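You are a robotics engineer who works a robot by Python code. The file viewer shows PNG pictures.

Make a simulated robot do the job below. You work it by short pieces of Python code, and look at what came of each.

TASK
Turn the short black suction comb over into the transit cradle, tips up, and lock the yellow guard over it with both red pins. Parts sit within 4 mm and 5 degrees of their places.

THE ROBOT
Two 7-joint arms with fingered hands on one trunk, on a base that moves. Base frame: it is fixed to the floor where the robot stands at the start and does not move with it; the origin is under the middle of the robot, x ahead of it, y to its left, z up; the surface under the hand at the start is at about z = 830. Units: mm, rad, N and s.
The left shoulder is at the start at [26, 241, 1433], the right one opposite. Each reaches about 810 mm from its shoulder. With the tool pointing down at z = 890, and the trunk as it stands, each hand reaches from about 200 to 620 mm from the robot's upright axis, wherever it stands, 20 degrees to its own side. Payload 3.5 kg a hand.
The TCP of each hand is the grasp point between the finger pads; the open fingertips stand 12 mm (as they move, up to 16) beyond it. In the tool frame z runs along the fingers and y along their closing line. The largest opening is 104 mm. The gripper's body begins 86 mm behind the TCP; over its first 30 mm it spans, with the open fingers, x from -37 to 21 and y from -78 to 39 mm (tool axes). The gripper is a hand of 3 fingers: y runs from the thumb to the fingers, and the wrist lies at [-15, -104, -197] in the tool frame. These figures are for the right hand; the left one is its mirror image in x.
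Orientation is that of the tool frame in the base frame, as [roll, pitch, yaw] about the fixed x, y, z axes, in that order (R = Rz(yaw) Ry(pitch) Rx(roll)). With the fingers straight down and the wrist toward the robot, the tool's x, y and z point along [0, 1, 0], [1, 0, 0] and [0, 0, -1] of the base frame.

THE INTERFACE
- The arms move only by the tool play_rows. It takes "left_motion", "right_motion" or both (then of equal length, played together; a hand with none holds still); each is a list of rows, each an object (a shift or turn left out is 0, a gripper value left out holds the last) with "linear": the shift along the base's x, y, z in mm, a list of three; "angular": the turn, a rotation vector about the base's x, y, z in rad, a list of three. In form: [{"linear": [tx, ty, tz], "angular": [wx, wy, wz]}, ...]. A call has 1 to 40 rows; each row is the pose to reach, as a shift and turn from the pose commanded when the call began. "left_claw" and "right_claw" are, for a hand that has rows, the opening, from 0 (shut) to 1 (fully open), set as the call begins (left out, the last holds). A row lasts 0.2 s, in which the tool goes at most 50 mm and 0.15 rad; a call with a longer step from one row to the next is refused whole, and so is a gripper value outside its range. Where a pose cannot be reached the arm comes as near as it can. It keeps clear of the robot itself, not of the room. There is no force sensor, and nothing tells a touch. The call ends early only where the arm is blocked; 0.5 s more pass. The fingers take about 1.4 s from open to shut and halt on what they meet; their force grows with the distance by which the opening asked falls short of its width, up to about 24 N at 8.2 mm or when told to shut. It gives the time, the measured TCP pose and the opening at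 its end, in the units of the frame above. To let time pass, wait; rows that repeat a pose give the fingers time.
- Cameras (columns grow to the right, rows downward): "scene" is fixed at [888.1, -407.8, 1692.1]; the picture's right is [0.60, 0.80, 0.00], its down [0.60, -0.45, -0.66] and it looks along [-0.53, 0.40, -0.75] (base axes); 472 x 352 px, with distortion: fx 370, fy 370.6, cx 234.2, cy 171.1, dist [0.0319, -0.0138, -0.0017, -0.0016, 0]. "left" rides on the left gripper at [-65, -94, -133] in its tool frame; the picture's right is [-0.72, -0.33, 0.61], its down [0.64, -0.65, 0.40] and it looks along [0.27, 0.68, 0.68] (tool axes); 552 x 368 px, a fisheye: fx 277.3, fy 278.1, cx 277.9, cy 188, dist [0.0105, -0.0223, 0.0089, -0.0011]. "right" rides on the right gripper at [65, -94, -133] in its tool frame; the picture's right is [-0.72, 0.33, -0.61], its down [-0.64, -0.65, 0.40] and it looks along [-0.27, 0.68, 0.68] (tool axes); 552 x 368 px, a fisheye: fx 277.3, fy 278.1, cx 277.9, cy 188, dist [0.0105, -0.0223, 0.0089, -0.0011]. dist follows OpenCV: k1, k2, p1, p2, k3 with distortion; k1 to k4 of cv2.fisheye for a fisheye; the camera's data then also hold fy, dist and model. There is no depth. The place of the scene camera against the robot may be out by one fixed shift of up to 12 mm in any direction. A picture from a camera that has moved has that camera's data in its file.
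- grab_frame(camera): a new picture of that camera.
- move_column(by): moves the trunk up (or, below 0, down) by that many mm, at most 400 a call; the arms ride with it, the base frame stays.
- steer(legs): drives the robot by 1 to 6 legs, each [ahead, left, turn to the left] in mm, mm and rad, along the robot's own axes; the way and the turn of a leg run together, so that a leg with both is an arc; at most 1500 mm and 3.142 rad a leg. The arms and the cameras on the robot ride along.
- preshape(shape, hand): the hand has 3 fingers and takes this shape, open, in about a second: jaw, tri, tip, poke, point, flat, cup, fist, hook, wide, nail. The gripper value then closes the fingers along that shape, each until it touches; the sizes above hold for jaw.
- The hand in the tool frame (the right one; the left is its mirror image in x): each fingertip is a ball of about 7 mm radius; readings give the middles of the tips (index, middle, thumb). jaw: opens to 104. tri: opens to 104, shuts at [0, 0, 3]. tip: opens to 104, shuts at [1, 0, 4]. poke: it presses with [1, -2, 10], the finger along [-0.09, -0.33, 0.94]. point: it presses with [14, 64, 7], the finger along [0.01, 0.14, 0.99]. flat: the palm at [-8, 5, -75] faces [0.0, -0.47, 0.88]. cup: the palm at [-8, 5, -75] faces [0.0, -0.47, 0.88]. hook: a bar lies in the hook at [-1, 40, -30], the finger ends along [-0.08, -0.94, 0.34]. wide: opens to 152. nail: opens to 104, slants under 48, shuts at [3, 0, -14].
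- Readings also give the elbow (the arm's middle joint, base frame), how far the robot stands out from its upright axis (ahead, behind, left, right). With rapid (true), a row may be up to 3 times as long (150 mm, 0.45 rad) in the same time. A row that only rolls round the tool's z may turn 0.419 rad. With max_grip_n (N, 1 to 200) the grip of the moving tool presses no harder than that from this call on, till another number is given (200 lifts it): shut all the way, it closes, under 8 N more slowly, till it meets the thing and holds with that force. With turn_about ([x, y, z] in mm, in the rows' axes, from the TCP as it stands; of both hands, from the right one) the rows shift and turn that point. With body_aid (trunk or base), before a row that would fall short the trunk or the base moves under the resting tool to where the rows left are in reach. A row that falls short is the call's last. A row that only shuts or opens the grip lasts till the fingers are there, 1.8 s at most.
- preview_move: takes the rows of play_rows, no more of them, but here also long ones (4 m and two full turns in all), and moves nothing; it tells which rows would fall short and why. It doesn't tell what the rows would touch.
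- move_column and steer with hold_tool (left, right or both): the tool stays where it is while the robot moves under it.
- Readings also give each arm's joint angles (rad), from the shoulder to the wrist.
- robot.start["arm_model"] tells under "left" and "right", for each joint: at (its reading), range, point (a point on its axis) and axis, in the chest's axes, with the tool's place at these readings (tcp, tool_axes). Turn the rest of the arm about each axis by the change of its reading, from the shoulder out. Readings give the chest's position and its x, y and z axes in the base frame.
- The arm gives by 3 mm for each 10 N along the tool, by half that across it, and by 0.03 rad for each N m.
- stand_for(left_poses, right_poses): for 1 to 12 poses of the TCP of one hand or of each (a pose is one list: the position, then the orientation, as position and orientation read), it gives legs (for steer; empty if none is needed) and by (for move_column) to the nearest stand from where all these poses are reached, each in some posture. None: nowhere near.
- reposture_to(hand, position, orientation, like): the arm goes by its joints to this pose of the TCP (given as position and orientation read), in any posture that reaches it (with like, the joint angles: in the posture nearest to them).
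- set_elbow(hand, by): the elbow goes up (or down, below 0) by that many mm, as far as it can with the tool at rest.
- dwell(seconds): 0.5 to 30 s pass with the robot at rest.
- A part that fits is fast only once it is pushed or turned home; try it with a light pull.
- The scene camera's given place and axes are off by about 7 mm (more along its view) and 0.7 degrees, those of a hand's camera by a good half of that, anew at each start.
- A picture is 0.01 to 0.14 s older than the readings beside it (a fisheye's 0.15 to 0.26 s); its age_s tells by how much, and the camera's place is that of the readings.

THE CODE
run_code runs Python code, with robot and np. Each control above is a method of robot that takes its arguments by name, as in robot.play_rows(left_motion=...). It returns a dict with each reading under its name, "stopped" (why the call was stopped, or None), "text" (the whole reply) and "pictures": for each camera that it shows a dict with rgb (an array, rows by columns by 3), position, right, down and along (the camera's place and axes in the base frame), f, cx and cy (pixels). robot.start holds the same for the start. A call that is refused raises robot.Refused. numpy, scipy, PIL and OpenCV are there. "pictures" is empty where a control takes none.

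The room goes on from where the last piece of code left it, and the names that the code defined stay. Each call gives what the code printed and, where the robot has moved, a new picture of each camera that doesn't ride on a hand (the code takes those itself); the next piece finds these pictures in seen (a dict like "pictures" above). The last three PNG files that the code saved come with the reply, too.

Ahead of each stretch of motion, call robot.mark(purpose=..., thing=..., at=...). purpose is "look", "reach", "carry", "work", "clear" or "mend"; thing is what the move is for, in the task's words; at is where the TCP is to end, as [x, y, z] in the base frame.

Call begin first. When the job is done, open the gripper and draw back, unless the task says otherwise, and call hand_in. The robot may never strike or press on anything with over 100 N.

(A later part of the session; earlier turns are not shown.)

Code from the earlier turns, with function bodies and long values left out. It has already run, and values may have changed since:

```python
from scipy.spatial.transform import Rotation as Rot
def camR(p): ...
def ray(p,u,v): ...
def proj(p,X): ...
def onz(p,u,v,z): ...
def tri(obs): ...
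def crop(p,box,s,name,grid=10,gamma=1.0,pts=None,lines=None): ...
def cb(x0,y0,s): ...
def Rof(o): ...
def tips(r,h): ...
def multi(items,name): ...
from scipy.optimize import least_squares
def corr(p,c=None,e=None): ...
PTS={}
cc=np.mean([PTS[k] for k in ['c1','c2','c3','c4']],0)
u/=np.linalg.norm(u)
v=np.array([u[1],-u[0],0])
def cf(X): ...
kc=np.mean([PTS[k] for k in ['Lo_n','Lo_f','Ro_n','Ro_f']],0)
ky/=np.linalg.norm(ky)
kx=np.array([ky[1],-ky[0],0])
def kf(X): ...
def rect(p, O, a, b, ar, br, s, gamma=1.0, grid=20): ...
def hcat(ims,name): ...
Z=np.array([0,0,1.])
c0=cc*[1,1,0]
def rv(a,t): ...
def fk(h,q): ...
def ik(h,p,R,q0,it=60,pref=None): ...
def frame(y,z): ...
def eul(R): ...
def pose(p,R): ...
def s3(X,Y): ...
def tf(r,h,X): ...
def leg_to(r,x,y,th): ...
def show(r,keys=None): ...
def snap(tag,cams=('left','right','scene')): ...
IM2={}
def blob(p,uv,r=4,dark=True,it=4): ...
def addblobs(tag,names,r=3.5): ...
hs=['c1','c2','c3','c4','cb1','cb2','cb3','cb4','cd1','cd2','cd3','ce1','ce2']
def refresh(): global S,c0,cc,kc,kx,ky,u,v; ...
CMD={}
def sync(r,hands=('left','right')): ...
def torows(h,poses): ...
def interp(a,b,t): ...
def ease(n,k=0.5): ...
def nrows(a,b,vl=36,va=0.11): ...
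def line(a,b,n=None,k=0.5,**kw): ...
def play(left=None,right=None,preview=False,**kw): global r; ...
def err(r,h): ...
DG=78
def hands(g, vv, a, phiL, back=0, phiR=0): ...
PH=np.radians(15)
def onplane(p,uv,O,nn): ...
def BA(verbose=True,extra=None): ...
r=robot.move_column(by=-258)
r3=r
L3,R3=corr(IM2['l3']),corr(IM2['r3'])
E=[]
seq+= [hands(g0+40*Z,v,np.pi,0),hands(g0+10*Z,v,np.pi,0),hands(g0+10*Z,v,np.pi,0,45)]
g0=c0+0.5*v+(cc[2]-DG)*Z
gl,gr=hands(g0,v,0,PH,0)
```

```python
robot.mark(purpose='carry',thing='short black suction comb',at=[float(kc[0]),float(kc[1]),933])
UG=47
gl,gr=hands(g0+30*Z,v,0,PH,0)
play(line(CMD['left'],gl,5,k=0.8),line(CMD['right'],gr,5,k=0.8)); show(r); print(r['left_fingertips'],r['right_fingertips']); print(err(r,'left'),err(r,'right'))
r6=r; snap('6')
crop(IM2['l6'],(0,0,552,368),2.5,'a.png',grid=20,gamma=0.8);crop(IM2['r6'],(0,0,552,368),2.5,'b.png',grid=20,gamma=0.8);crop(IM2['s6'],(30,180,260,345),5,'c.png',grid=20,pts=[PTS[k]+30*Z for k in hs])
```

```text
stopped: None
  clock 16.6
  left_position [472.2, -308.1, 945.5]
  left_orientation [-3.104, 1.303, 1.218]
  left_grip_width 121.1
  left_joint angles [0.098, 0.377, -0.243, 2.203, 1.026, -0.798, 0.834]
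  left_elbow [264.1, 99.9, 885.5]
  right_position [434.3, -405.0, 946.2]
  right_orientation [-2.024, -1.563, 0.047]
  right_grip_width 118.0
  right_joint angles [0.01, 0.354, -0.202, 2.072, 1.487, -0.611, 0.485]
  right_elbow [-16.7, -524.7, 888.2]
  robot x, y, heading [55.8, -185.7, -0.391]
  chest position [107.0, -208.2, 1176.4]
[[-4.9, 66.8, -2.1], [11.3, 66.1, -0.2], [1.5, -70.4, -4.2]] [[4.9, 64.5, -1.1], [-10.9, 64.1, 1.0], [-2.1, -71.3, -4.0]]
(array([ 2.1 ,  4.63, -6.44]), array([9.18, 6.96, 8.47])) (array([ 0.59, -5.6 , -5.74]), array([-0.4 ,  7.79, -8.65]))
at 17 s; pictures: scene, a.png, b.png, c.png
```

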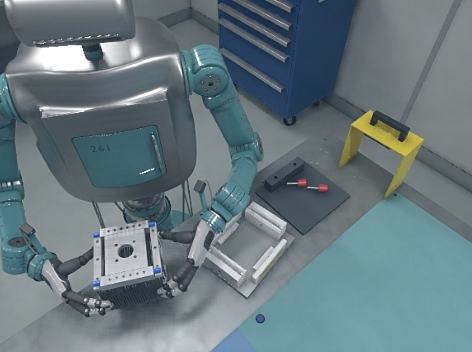

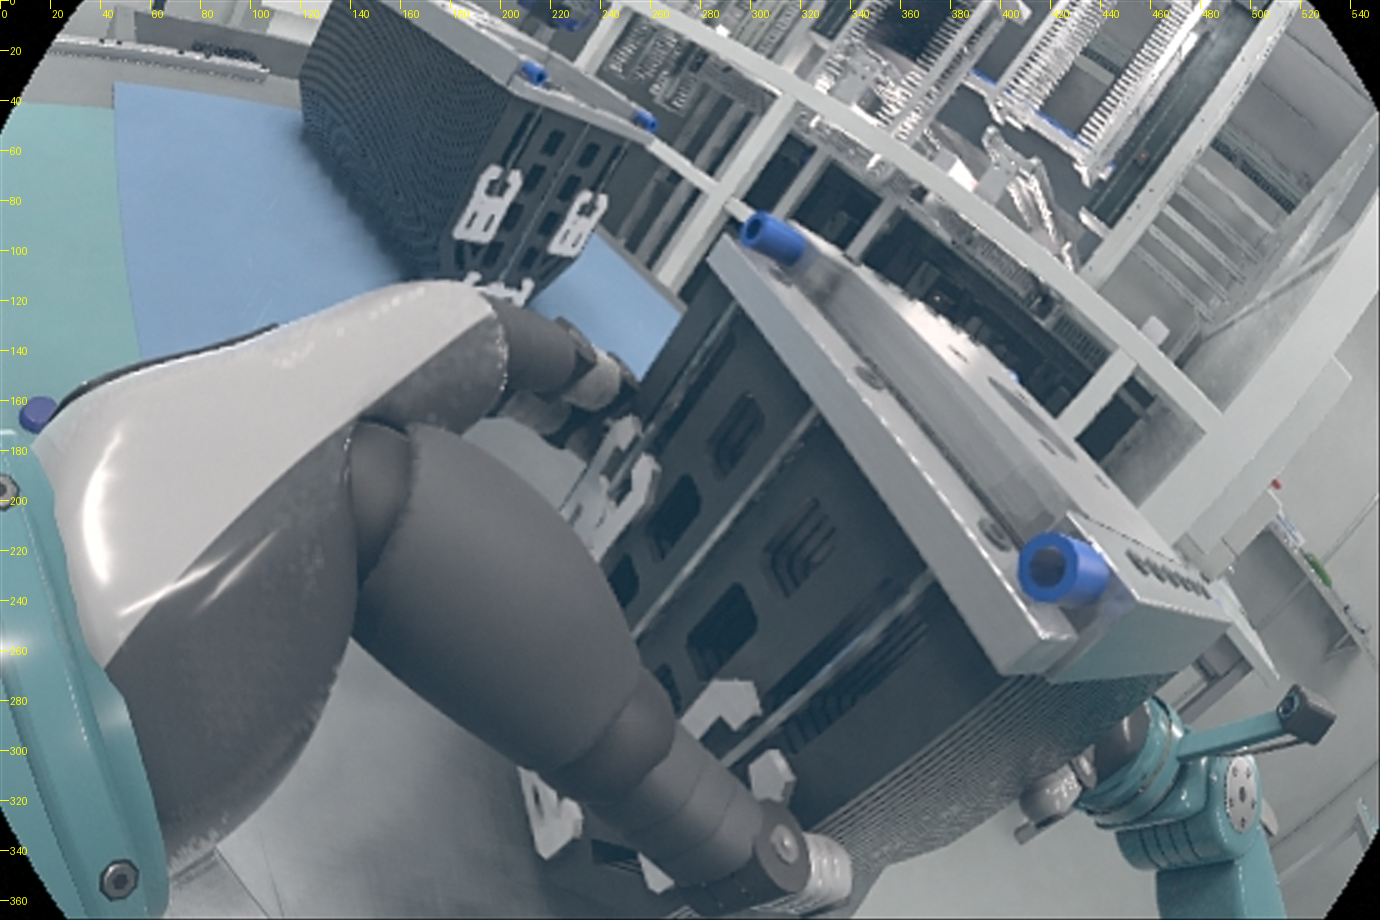

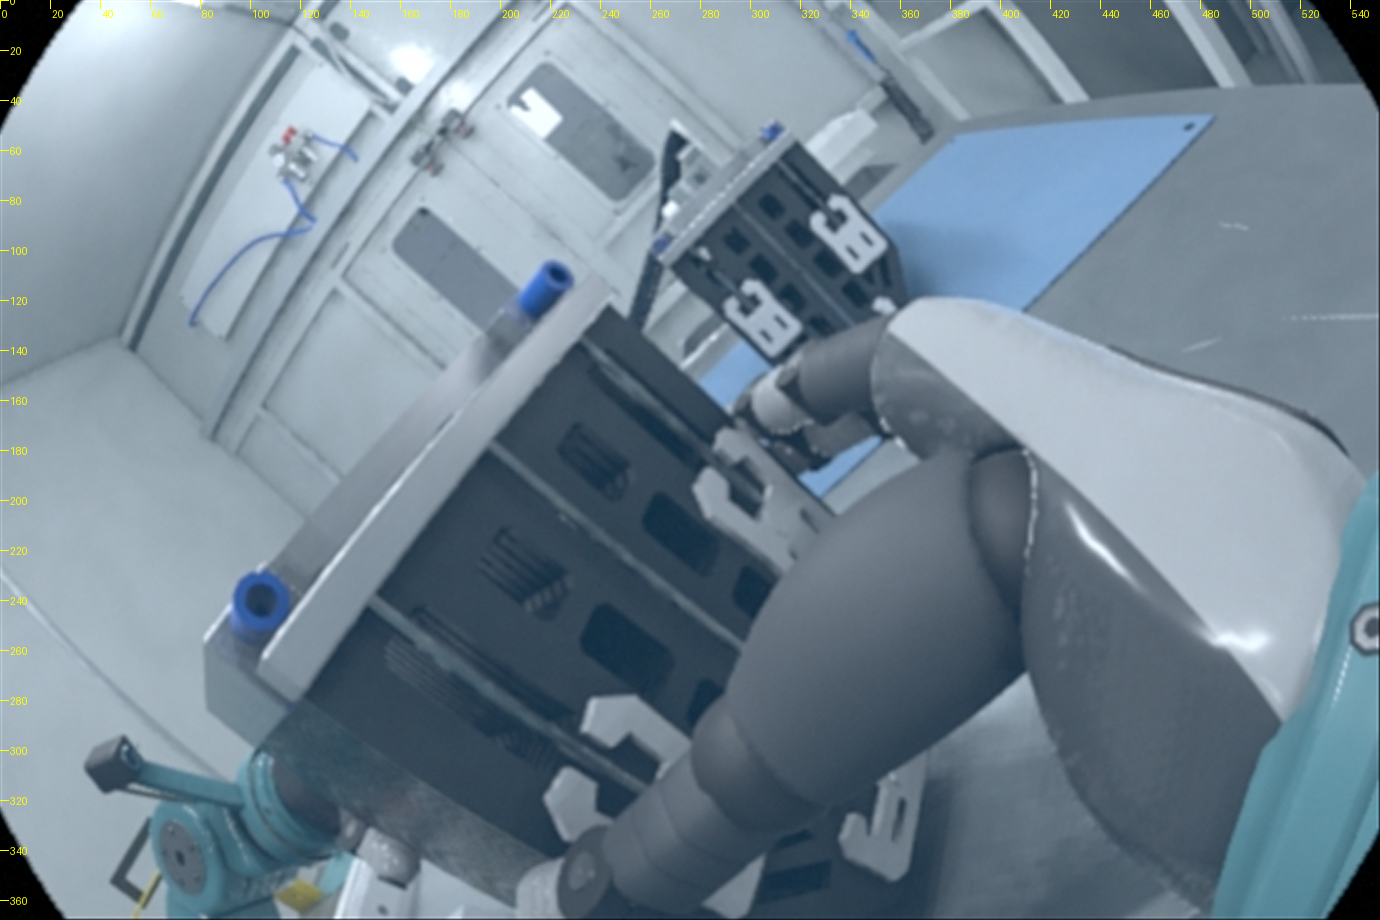

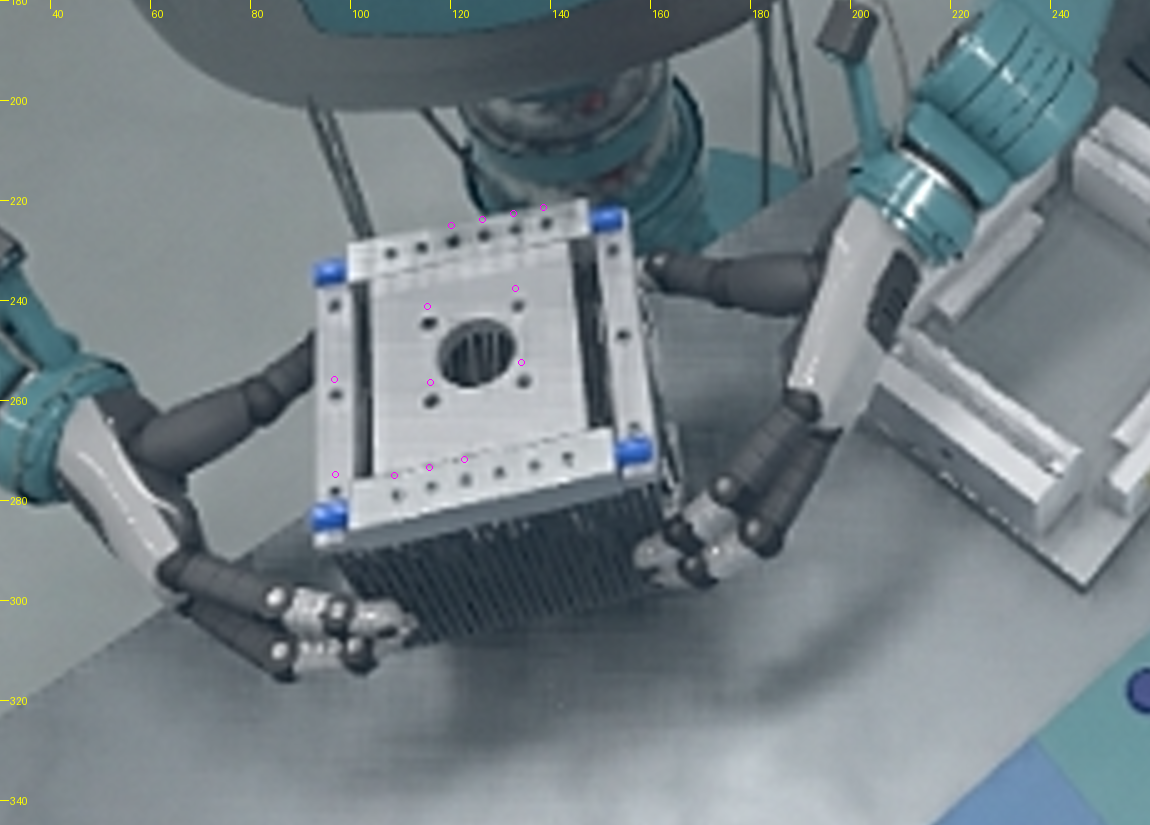

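```python
def sm(t): t=np.clip(t,0,1); return t*t*(3-2*t)
seq=[]
for t in ease(30,0.55):
    a=np.pi*t
    seq.append(hands(g0+(30+55*sm(t/0.45))*Z,v,a,PH*(1-sm((t-0.25)/0.5))))
A=[x[0] for x in seq];B=[x[1] for x in seq]
print(max(np.linalg.norm(Rot.from_matrix(A[i+1][1]@A[i][1].T).as_rotvec()) for i in range(29)))
o=play(A,B,preview=True)
if o['text'].startswith('every row'):
    play(A,B); show(r); print(r['left_fingertips'],r['right_fingertips']); print(err(r,'left'),err(r,'right'))
    r7=r; snap('7')
    crop(IM2['l7'],(0,0,552,368),2.5,'a.png',grid=20,gamma=0.8);crop(IM2['r7'],(0,0,552,368),2.5,'b.png',grid=20,gamma=0.8);crop(IM2['s7'],(0,120,300,352),4,'c.png',grid=20)
```

```text
0.14156853175433812
every row is in reach
left fingertips at the last pose, as now bent (base frame): [[407.0, -284.0, 1001.0], [408.0, -286.0, 1018.0], [535.0, -335.0, 1008.0]]
right fingertips at the last pose, as now bent (base frame): [[373.0, -377.0, 1002.0], [375.0, -374.0, 1019.0], [497.0, -432.0, 1009.0]]
stopped: None
  clock 23.1
  left_position [471.3, -308.2, 1000.8]
  left_orientation [1.753, -1.559, -0.579]
  left_grip_width 121.0
  left_joint angles [1.279, 0.642, -1.37, 1.356, 2.82, -1.524, 3.005]
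  left_elbow [496.1, 64.7, 1066.3]
  right_position [430.6, -404.9, 1001.9]
  right_orientation [2.313, 1.57, -2.779]
  right_grip_width 115.2
  right_joint angles [1.26, 0.67, -1.34, 1.367, 2.805, -1.548, 3.005]
  right_elbow [182.7, -675.0, 1063.6]
  robot x, y, heading [55.8, -185.7, -0.391]
  chest position [106.8, -208.1, 1176.4]
[[-8.0, 66.0, -1.2], [10.4, 65.1, 0.0], [-1.0, -71.2, -4.2]] [[8.8, 64.2, 0.3], [-8.2, 62.5, 2.3], [3.5, -72.3, -4.6]]
(array([ 1.2 ,  4.53, -6.14]), array([6.46, 9.87, 0.75])) (array([-3.11, -5.5 , -5.04]), array([-0.28,  0.75, 17.94]))
at 23 s; pictures: scene, a.png, b.png, c.png
```

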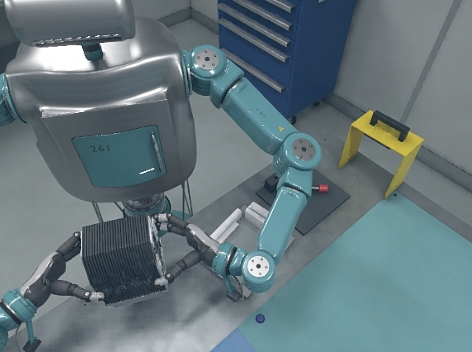

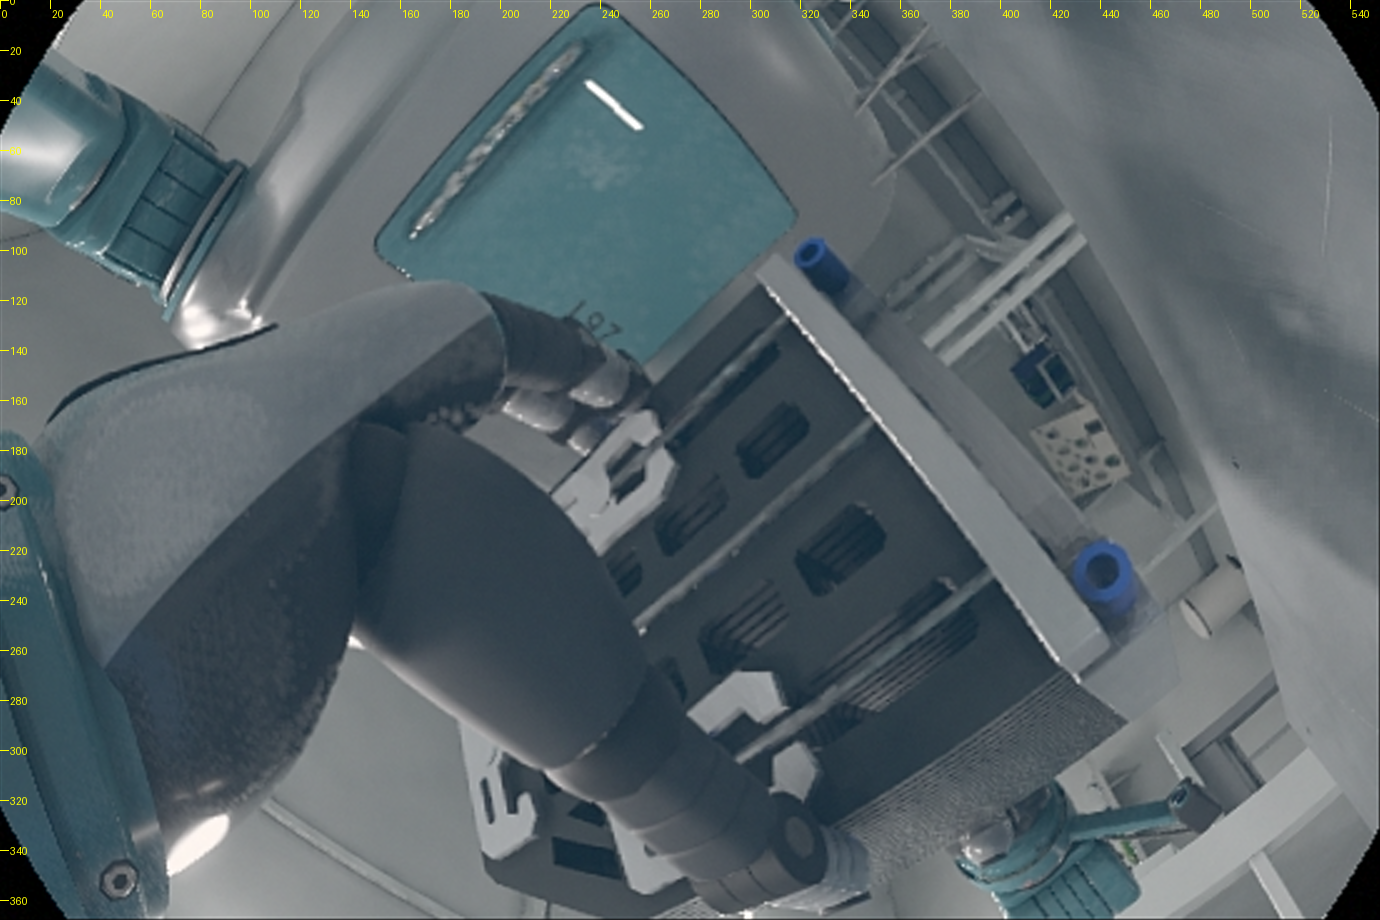

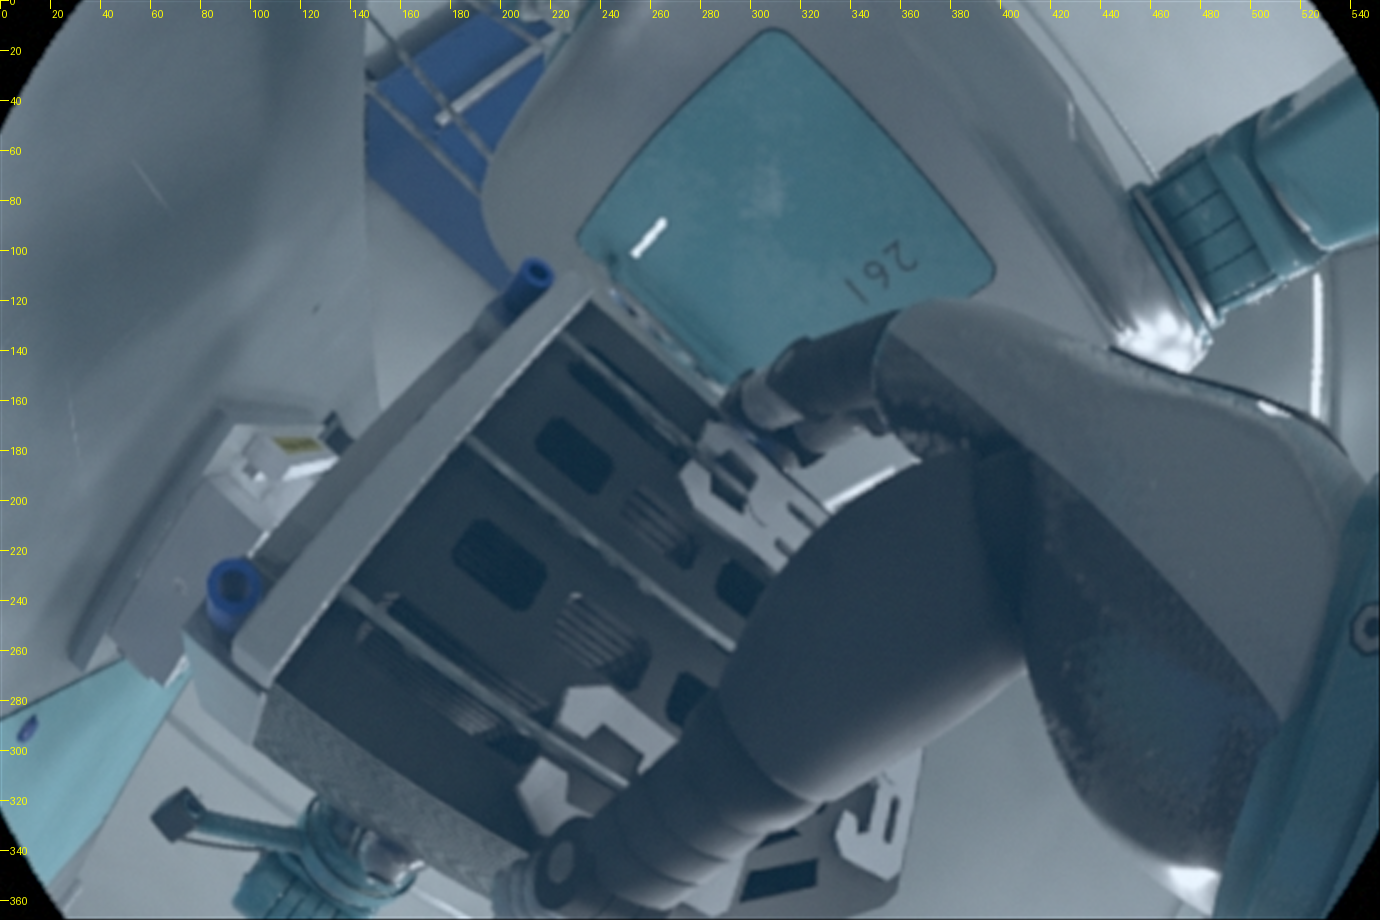

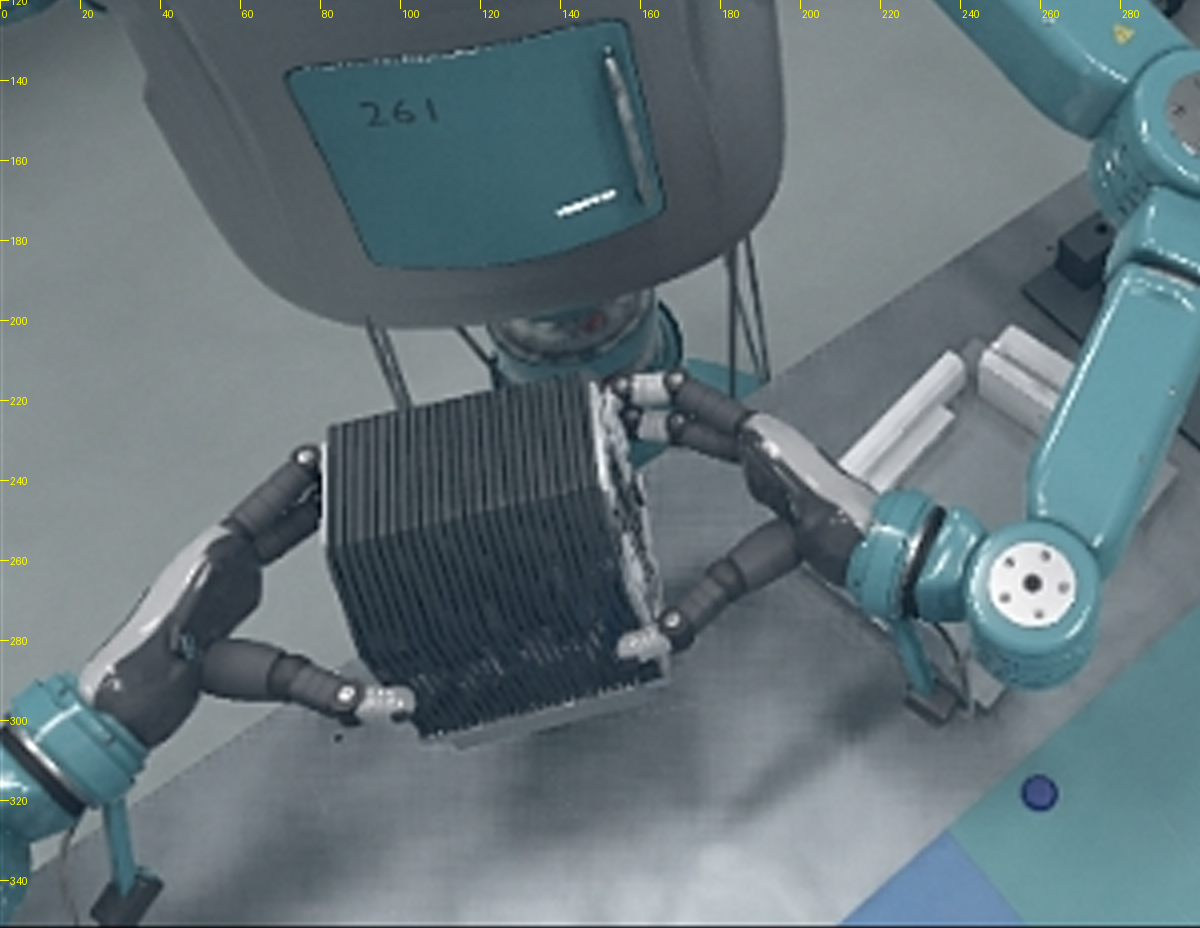

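```python
multi([(IM2['l4'],(215,65,500,350),3.2,dict(grid=20,gamma=0.8)),(IM2['l7'],(215,65,500,350),3.2,dict(grid=20,gamma=0.6))],'a.png')
multi([(IM2['r4'],(65,85,350,368),3.2,dict(grid=20,gamma=0.8)),(IM2['r7'],(65,85,350,368),3.2,dict(grid=20,gamma=0.6))],'b.png')
multi([(IM2['l3'],(215,85,500,368),3.2,dict(grid=20,gamma=0.8)),(IM2['r3'],(65,85,350,368),3.2,dict(grid=20,gamma=0.8))],'c.png')
```

```text
at 23 s; pictures: a.png, b.png, c.png
```

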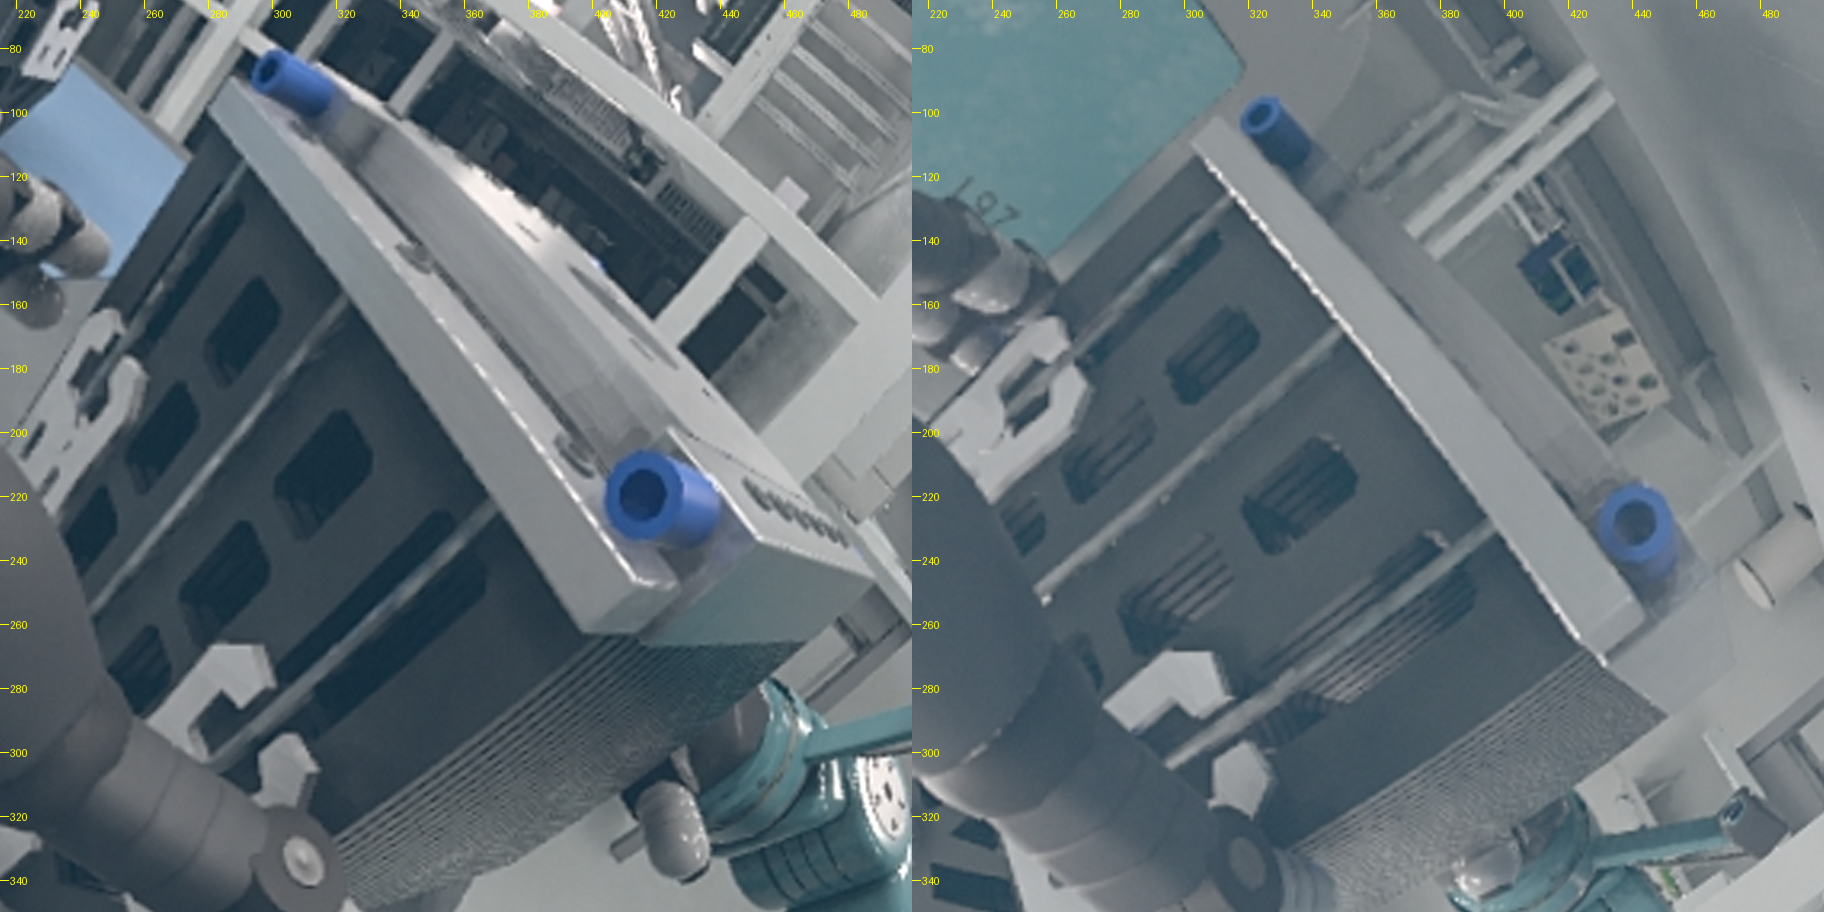

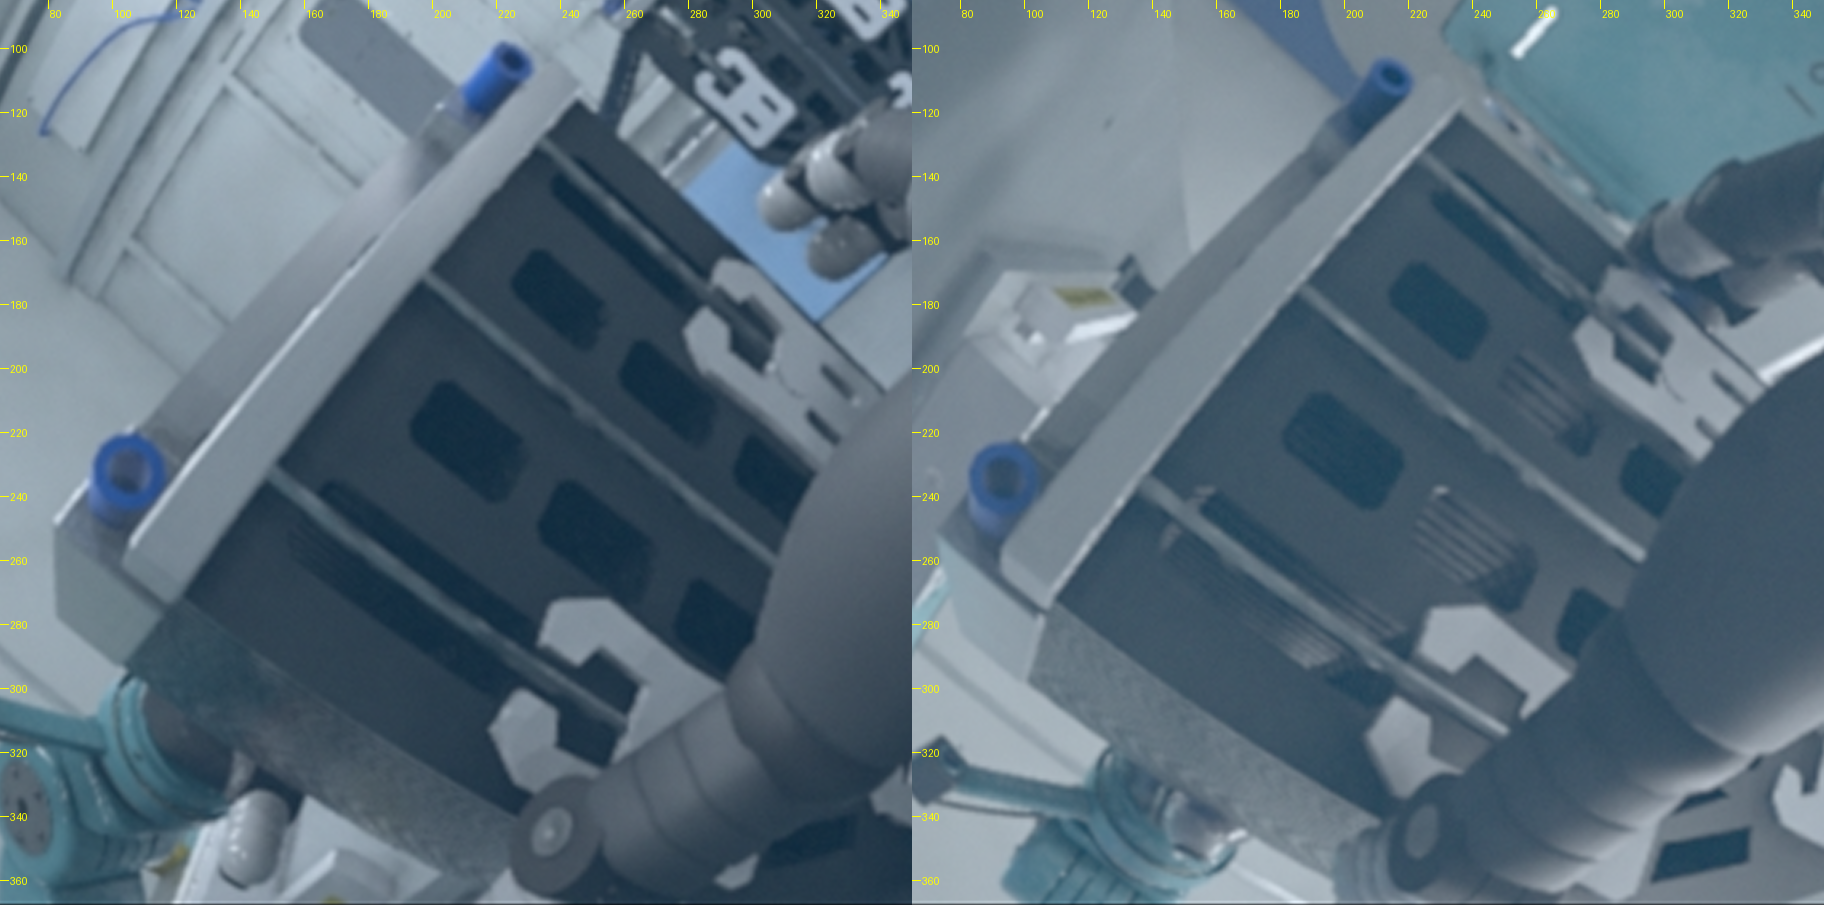

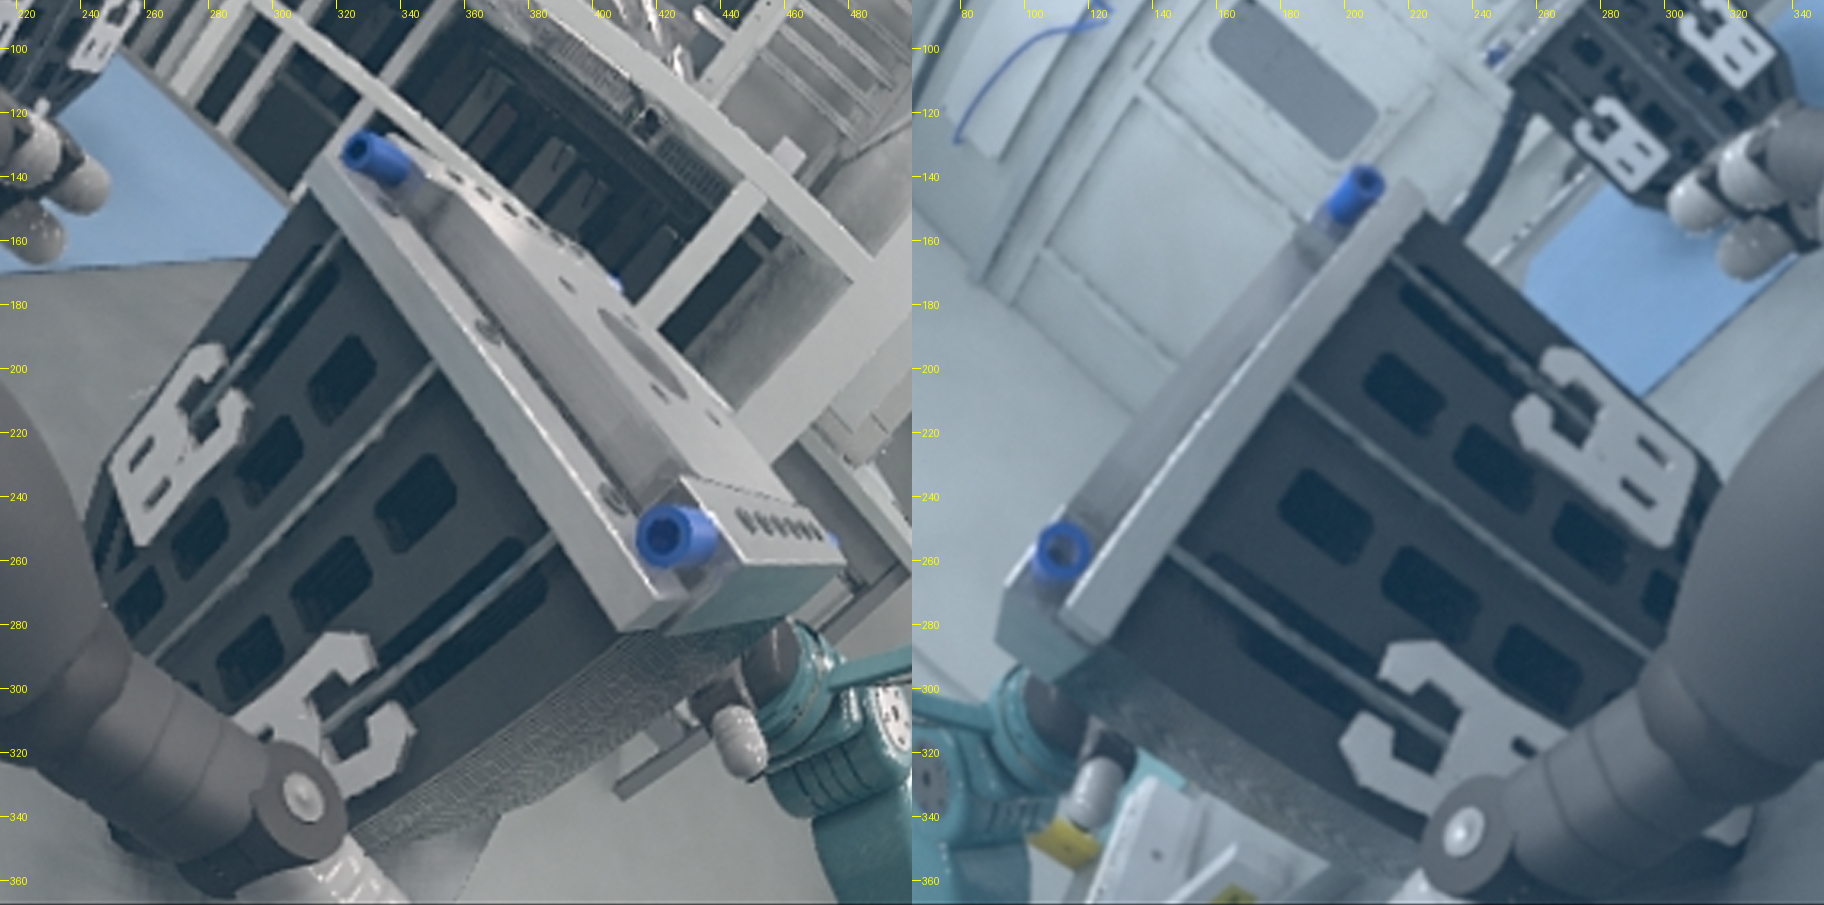

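```python
l4=cb(215,65,3.2); l7=lambda X,Y:l4(X-912,Y); r4c=cb(65,85,3.2); r7c=lambda X,Y:r4c(X-912,Y); l3=cb(215,85,3.2); r3c=r7c
CF={
'Lbn':dict(l3=l3(662,536),l4=l4(643,494),l7=l7(1634,521)),
'Lbf':dict(l3=l3(358,150),l4=l4(269,71),l7=l7(1260,117)),
'Lrail':dict(l3=l3(620,631),l4=l4(585,631),l7=l7(1580,640)),
'Lclip':dict(l3=l3(365,633),l4=l4(265,644),l7=l7(1215,652)),
'Lclip2':dict(l3=l3(398,701),l4=l4(293,733),l7=l7(1246,742)),
'Lwin':dict(l3=l3(416,503),l4=l4(323,474),l7=l7(1300,496)),
'Lwin2':dict(l3=l3(342,381),l4=l4(242,330),l7=l7(1213,356)),
'Rbn':dict(r3=r3c(1063,549),r4=r4c(129,469),r7=r7c(1002,476)),
'Rbf':dict(r3=r3c(1366,182),r4=r4c(513,61),r7=r7c(1392,77)),
'Rclip':dict(r3=r3c(1388,643),r4=r4c(553,601),r7=r7c(1434,607)),
'Rclip2':dict(r3=r3c(1339,743),r4=r4c(489,730),r7=r7c(1365,737)),
'Rclip3':dict(r3=r3c(1513,417),r4=r4c(684,327),r7=r7c(1574,340)),
'Rwin':dict(r3=r3c(1326,517),r4=r4c(467,441),r7=r7c(1343,451)),
'Rwin2':dict(r3=r3c(1404,394),r4=r4c(558,299),r7=r7c(1439,311)),
}
RC0=np.array([v,u,Z]).T; PC0=cc.copy()
CP={}
for k,o in CF.items():
    ob=[(corr(IM2[t]),*o[t]) for t in o if t[1] in '34']
    X,e=tri(ob); CP[k]=(X-PC0)@RC0
    print(k,CP[k],np.round(e,1))
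```

```text
Lbn [-53.9   66.1   -5.03] [1.6 2.2]
Lbf [51.61 66.37 -4.7 ] [1.4 1.6]
Lrail [-63.16  73.83 -16.16] [1.7 2.5]
Lclip [-32.75  68.15 -59.86] [0.7 0.8]
Lclip2 [-51.01  77.79 -53.18] [1.  1.3]
Lwin [-20.56  68.91 -36.89] [1.3 1.6]
Lwin2 [ 10.86  69.09 -36.75] [1.  1.2]
Rbn [-52.96 -62.3   -5.69] [0.4 0.6]
Rbf [ 49.78 -68.59  -6.23] [0.6 0.7]
Rclip [-35.99 -76.4  -59.59] [0.8 1.1]
Rclip2 [-55.68 -75.34 -60.19] [0.4 0.5]
Rclip3 [ 23.34 -72.15 -61.46] [0.4 0.5]
Rwin [-18.22 -65.39 -40.79] [0.3 0.4]
Rwin2 [ 14.78 -65.41 -40.72] [0.2 0.2]
at 23 s; pictures: none, as the robot has not moved
```

```python
for k,o in CF.items():
    sg=1 if k[0]=='L' else -1
    d=63.5 if k[1]=='b' else 62 if 'win' in k else 64
    Xs=[(onplane(corr(IM2[t]),o[t],PC0+sg*d*u,u)-PC0)@RC0 for t in o if t[1] in '34']
    CP[k]=np.mean(Xs,0); print(k,Xs)
def fitcomb(tags,R0,p0,obs=None):
    def res(x):
        R=Rot.from_rotvec(x[3:]).as_matrix()@R0;p=p0+x[:3];out=[]
        for k,o in (obs or CF).items():
            for t in tags:
                if t in o: out.append(proj(corr(IM2[t]),p+R@CP[k])[0]-o[t])
        return np.concatenate(out)
    s=least_squares(res,np.zeros(6),x_scale=[1,1,1,.01,.01,.01]);x=s.x
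    return Rot.from_rotvec(x[3:]).as_matrix()@R0,p0+x[:3],np.sqrt(np.mean(s.fun**2)),x
Rn=rv(u,np.pi)@RC0; pn=g0+(85-6-78)*Z
for tg in (['l7'],['r7'],['l7','r7']):
    Rk,pk,e,x=fitcomb(tg,Rn,pn); print(tg,pk,e,'d(v,u,z)',x[:3]@RC0,'rot mrad (v,u,z)',1000*x[3:]@RC0)
def combE(R,p):
    E=[]
    prof=[(-61.5,-20),(-61.5,-126),(-35,-169),(35,-169),(61.5,-126),(61.5,-20)]
    for su in (-1,1):
        for i in range(5): E.append(([prof[i][0],su*62,prof[i][1]],[prof[i+1][0],su*62,prof[i+1][1]]))
        E.append(([-64,su*64,-11],[64,su*64,-11]));E.append(([-64,su*64,-20],[64,su*64,-20]))
    for a,b in prof[1:5]: E.append(([a,-62,b],[a,62,b]))
    for sv in (-1,1): E.append(([sv*64,-49.5,0],[sv*64,49.5,0]));E.append(([sv*64,-64,-20],[sv*64,64,-20]))
    return [(p+R@np.array(a,float),p+R@np.array(b,float)) for a,b in E]
crop(corr(IM2['s7']),(60,195,190,320),8,'a.png',gamma=0.7,lines=combE(Rk,pk))
multi([(corr(IM2['l7']),(160,65,500,368),2.6,dict(grid=20,gamma=0.6,lines=combE(Rk,pk))),(corr(IM2['r7']),(50,65,390,368),2.6,dict(grid=20,gamma=0.6,lines=combE(Rk,pk)))],'b.png')
```

```text
Lbn [array([-53.54,  63.5 ,  -5.04]), array([-52.42,  63.5 ,  -6.33])]
Lbf [array([54.31, 63.5 , -4.53]), array([56.84, 63.5 , -6.32])]
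Lrail [array([-60.94,  64.  , -19.18]), array([-59.85,  64.  , -20.81])]
Lclip [array([-30.64,  64.  , -62.49]), array([-30.2 ,  64.  , -63.81])]
Lclip2 [array([-45.84,  64.  , -62.75]), array([-44.55,  64.  , -65.78])]
Lwin [array([-16.62,  62.  , -39.85]), array([-15.02,  62.  , -41.88])]
Lwin2 [array([ 16.54,  62.  , -39.9 ]), array([ 19.29,  62.  , -41.74])]
Rbn [array([-53.44, -63.5 ,  -5.59]), array([-53.08, -63.5 ,  -5.96])]
Rbf [array([ 54.34, -63.5 ,  -5.63]), array([ 56.28, -63.5 ,  -6.08])]
Rclip [array([-31.14, -64.  , -63.45]), array([-30.22, -64.  , -65.06])]
Rclip2 [array([-52.91, -64.  , -63.98]), array([-52.61, -64.  , -64.96])]
Rclip3 [array([ 29.61, -64.  , -64.59]), array([ 31.7 , -64.  , -64.48])]
Rwin [array([-16.66, -62.  , -41.26]), array([-16.19, -62.  , -41.66])]
Rwin2 [array([ 17.09, -62.  , -41.25]), array([ 17.83, -62.  , -41.54])]
['l7'] [ 457.11 -353.41  924.34] 0.6159876442192065 d(v,u,z) [3.77 4.46 1.4 ] rot mrad (v,u,z) [24.5  14.44 30.7 ]
['r7'] [ 458.63 -353.    923.75] 0.5258049578824735 d(v,u,z) [5.02 5.43 0.81] rot mrad (v,u,z) [63.89 13.61 -8.05]
['l7', 'r7'] [ 456.8  -352.24  922.89] 0.9008167511610283 d(v,u,z) [ 3.03  5.42 -0.05] rot mrad (v,u,z) [47.73 10.38 18.14]
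at 23 s; pictures: a.png, b.png
```

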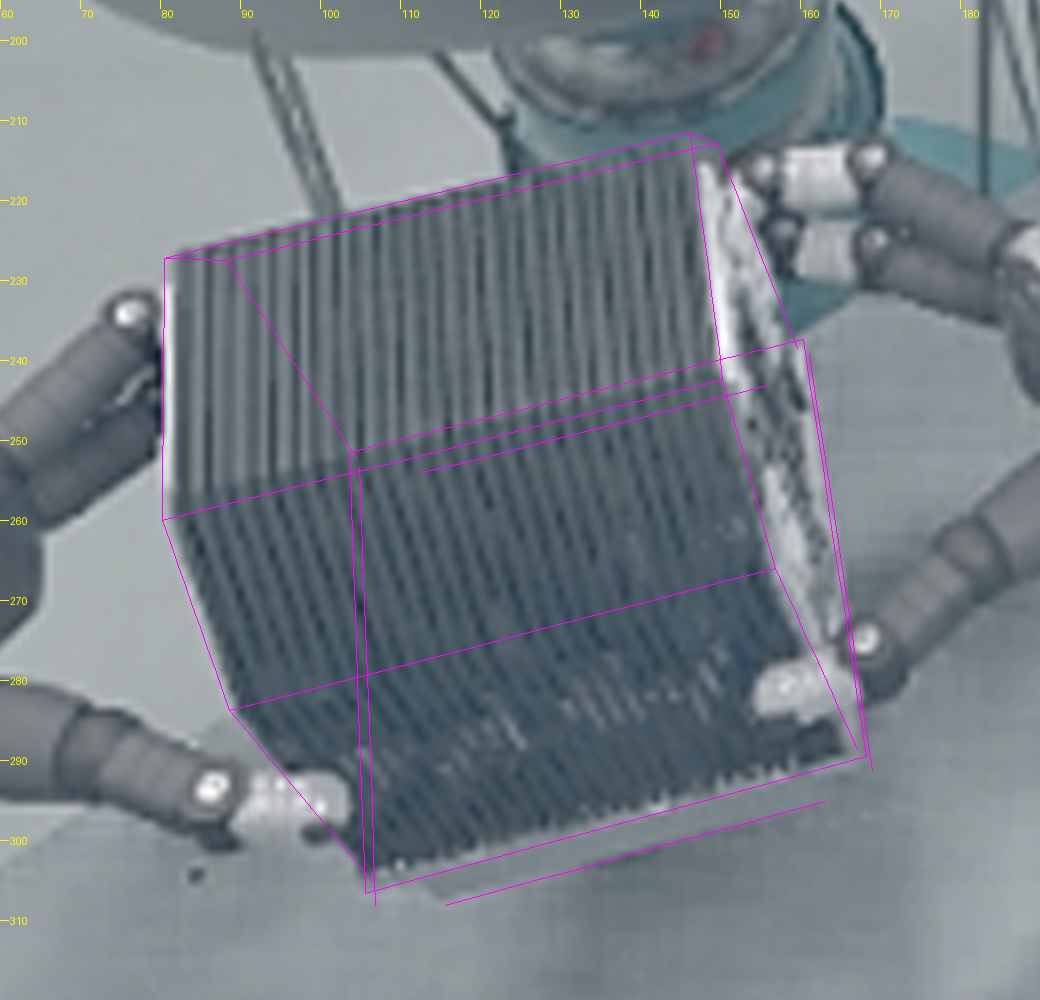

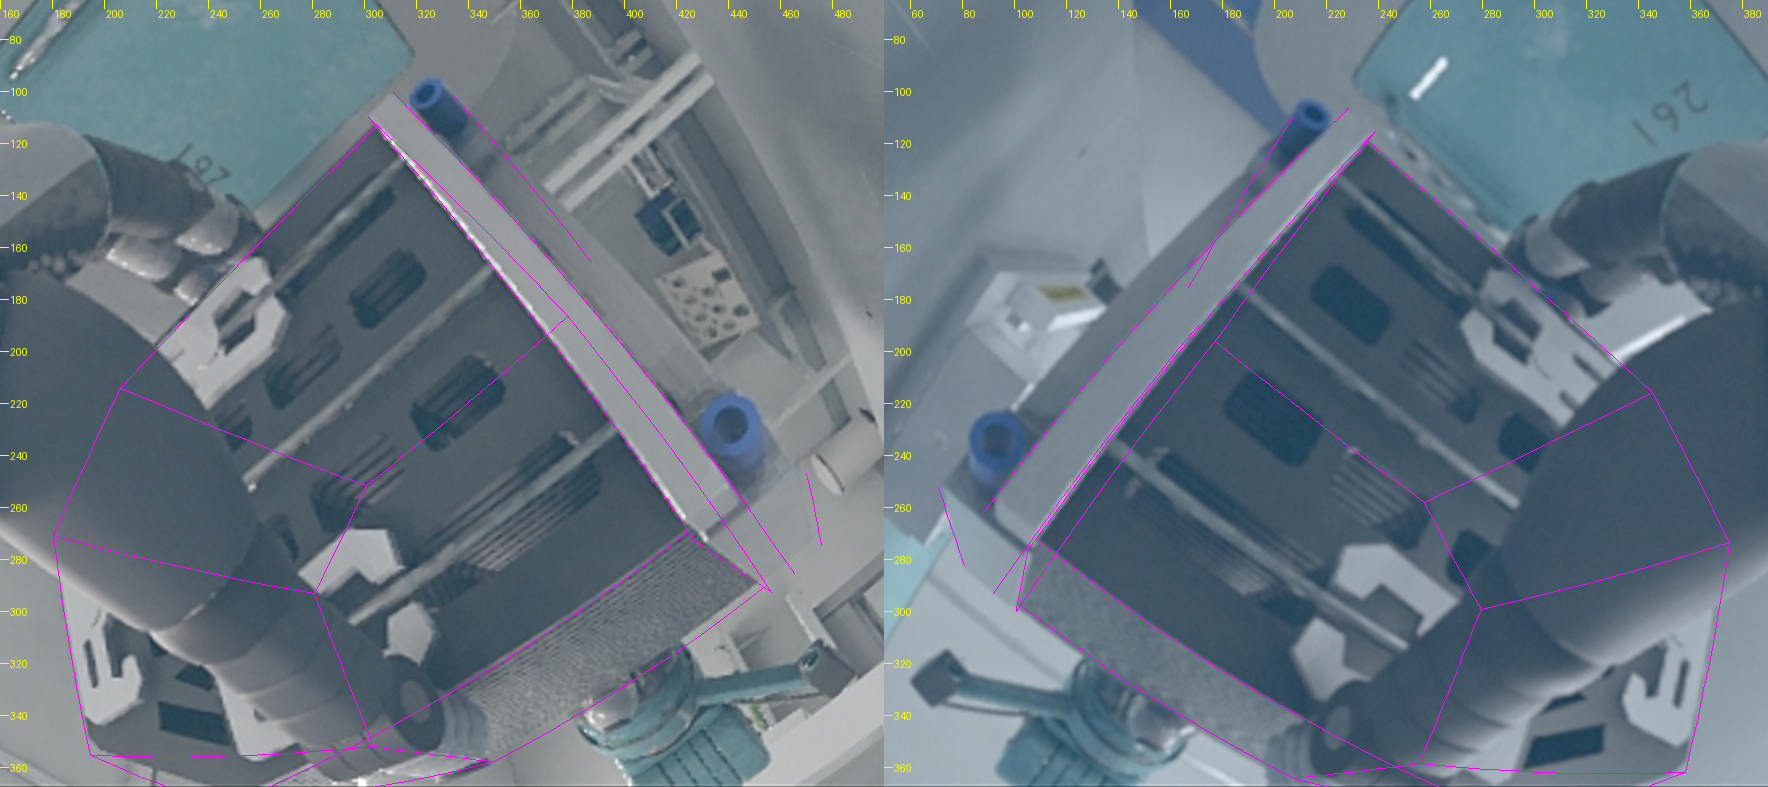

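```python
x0,y0,t0=r7['robot x, y, heading']
vk=-Rk[:,0]; hk=np.arctan2(vk[1],vk[0]); dth=np.arctan2(kx[1],kx[0])-hk
rel=rv(Z,dth)@(pk-np.array([x0,y0,0])); b=kc-rel
lg=leg_to(r7,b[0],b[1],t0+dth); print(np.degrees(hk),dth,b,lg)
def ride(ra,rb):
    xa,ya,ta=ra['robot x, y, heading'];xb,yb,tb=rb['robot x, y, heading'];Q=rv(Z,tb-ta)
    f=lambda p,R:(np.array([xb,yb,0])+Q@(p-np.array([xa,ya,0])),Q@R)
    for h in CMD: CMD[h]=f(*CMD[h])
    return f
robot.mark(purpose='carry',thing='short black suction comb',at=[float(kc[0]),float(kc[1]),1001])
r=robot.steer(legs=[lg]); show(r); print(r['left_fingertips'],r['right_fingertips'])
f=ride(r7,r); pk8,Rk8=f(pk,Rk); r8=r; print(err(r,'left'),err(r,'right'),pk8)
snap('8')
def cradleE():
    E=[];K=lambda x,y,z:kc*[1,1,0]+x*kx+y*ky+z*Z; zt=kc[2]
    for s_ in (-1,1):
        for y in (101,):
            E+= [(K(-54,s_*y,zt),K(54,s_*y,zt)),(K(-54,s_*y,zt),K(-54,s_*65.5,zt)),(K(54,s_*y,zt),K(54,s_*65.5,zt))]
        E+=[(K(-54,s_*65.5,zt-5),K(54,s_*65.5,zt-5))]
        E+=[(K(s_*80,-65.5,zt-15),K(s_*80,65.5,zt-15)),(K(s_*52.5,-37.5,zt-34),K(s_*52.5,37.5,zt-34))]
        E+=[(K(s_*85,-102,zt-44),K(s_*85,102,zt-44))]
    return E
crop(corr(IM2['l8']),(200,0,552,368),3.2,'a.png',grid=20,gamma=0.7,lines=cradleE());crop(corr(IM2['r8']),(0,0,352,368),3.2,'b.png',grid=20,gamma=0.7,lines=cradleE());crop(corr(IM2['s8']),(150,130,350,330),5.5,'c.png',grid=20,gamma=0.8,lines=combE(Rk8,pk8))
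```

```text
-21.724940982366434 0.6332722207512933 [  89.77 -193.65  -33.51] [35.04831742131755, -5.496567507538615, 0.6332722207512933]
stopped: None
  clock 25.2
  left_position [500.3, -53.9, 1000.2]
  left_orientation [1.948, -1.558, -0.159]
  left_grip_width 121.4
  left_joint angles [1.278, 0.642, -1.37, 1.358, 2.82, -1.522, 3.005]
  left_elbow [304.9, 262.9, 1065.9]
  right_position [521.2, -154.1, 1000.8]
  right_orientation [1.794, 1.57, -2.685]
  right_grip_width 115.2
  right_joint angles [1.26, 0.67, -1.34, 1.368, 2.803, -1.546, 3.004]
  right_elbow [479.0, -519.7, 1063.6]
  robot x, y, heading [90.4, -194.6, 0.229]
  chest position [144.2, -182.7, 1174.6]
[[-8.6, 66.3, -2.3], [9.2, 65.7, 0.0], [-0.9, -70.6, -3.6]] [[8.8, 64.2, 0.3], [-8.2, 62.5, 2.3], [3.2, -71.9, -4.8]]
(array([-1.1 ,  3.36, -6.74]), array([ 2.  , 12.64, -4.25])) (array([-0.94, -5.15, -6.14]), array([-0.35,  0.72, 10.94])) [513.53 -97.15 922.89]
at 25 s; pictures: scene, a.png, b.png, c.png
```

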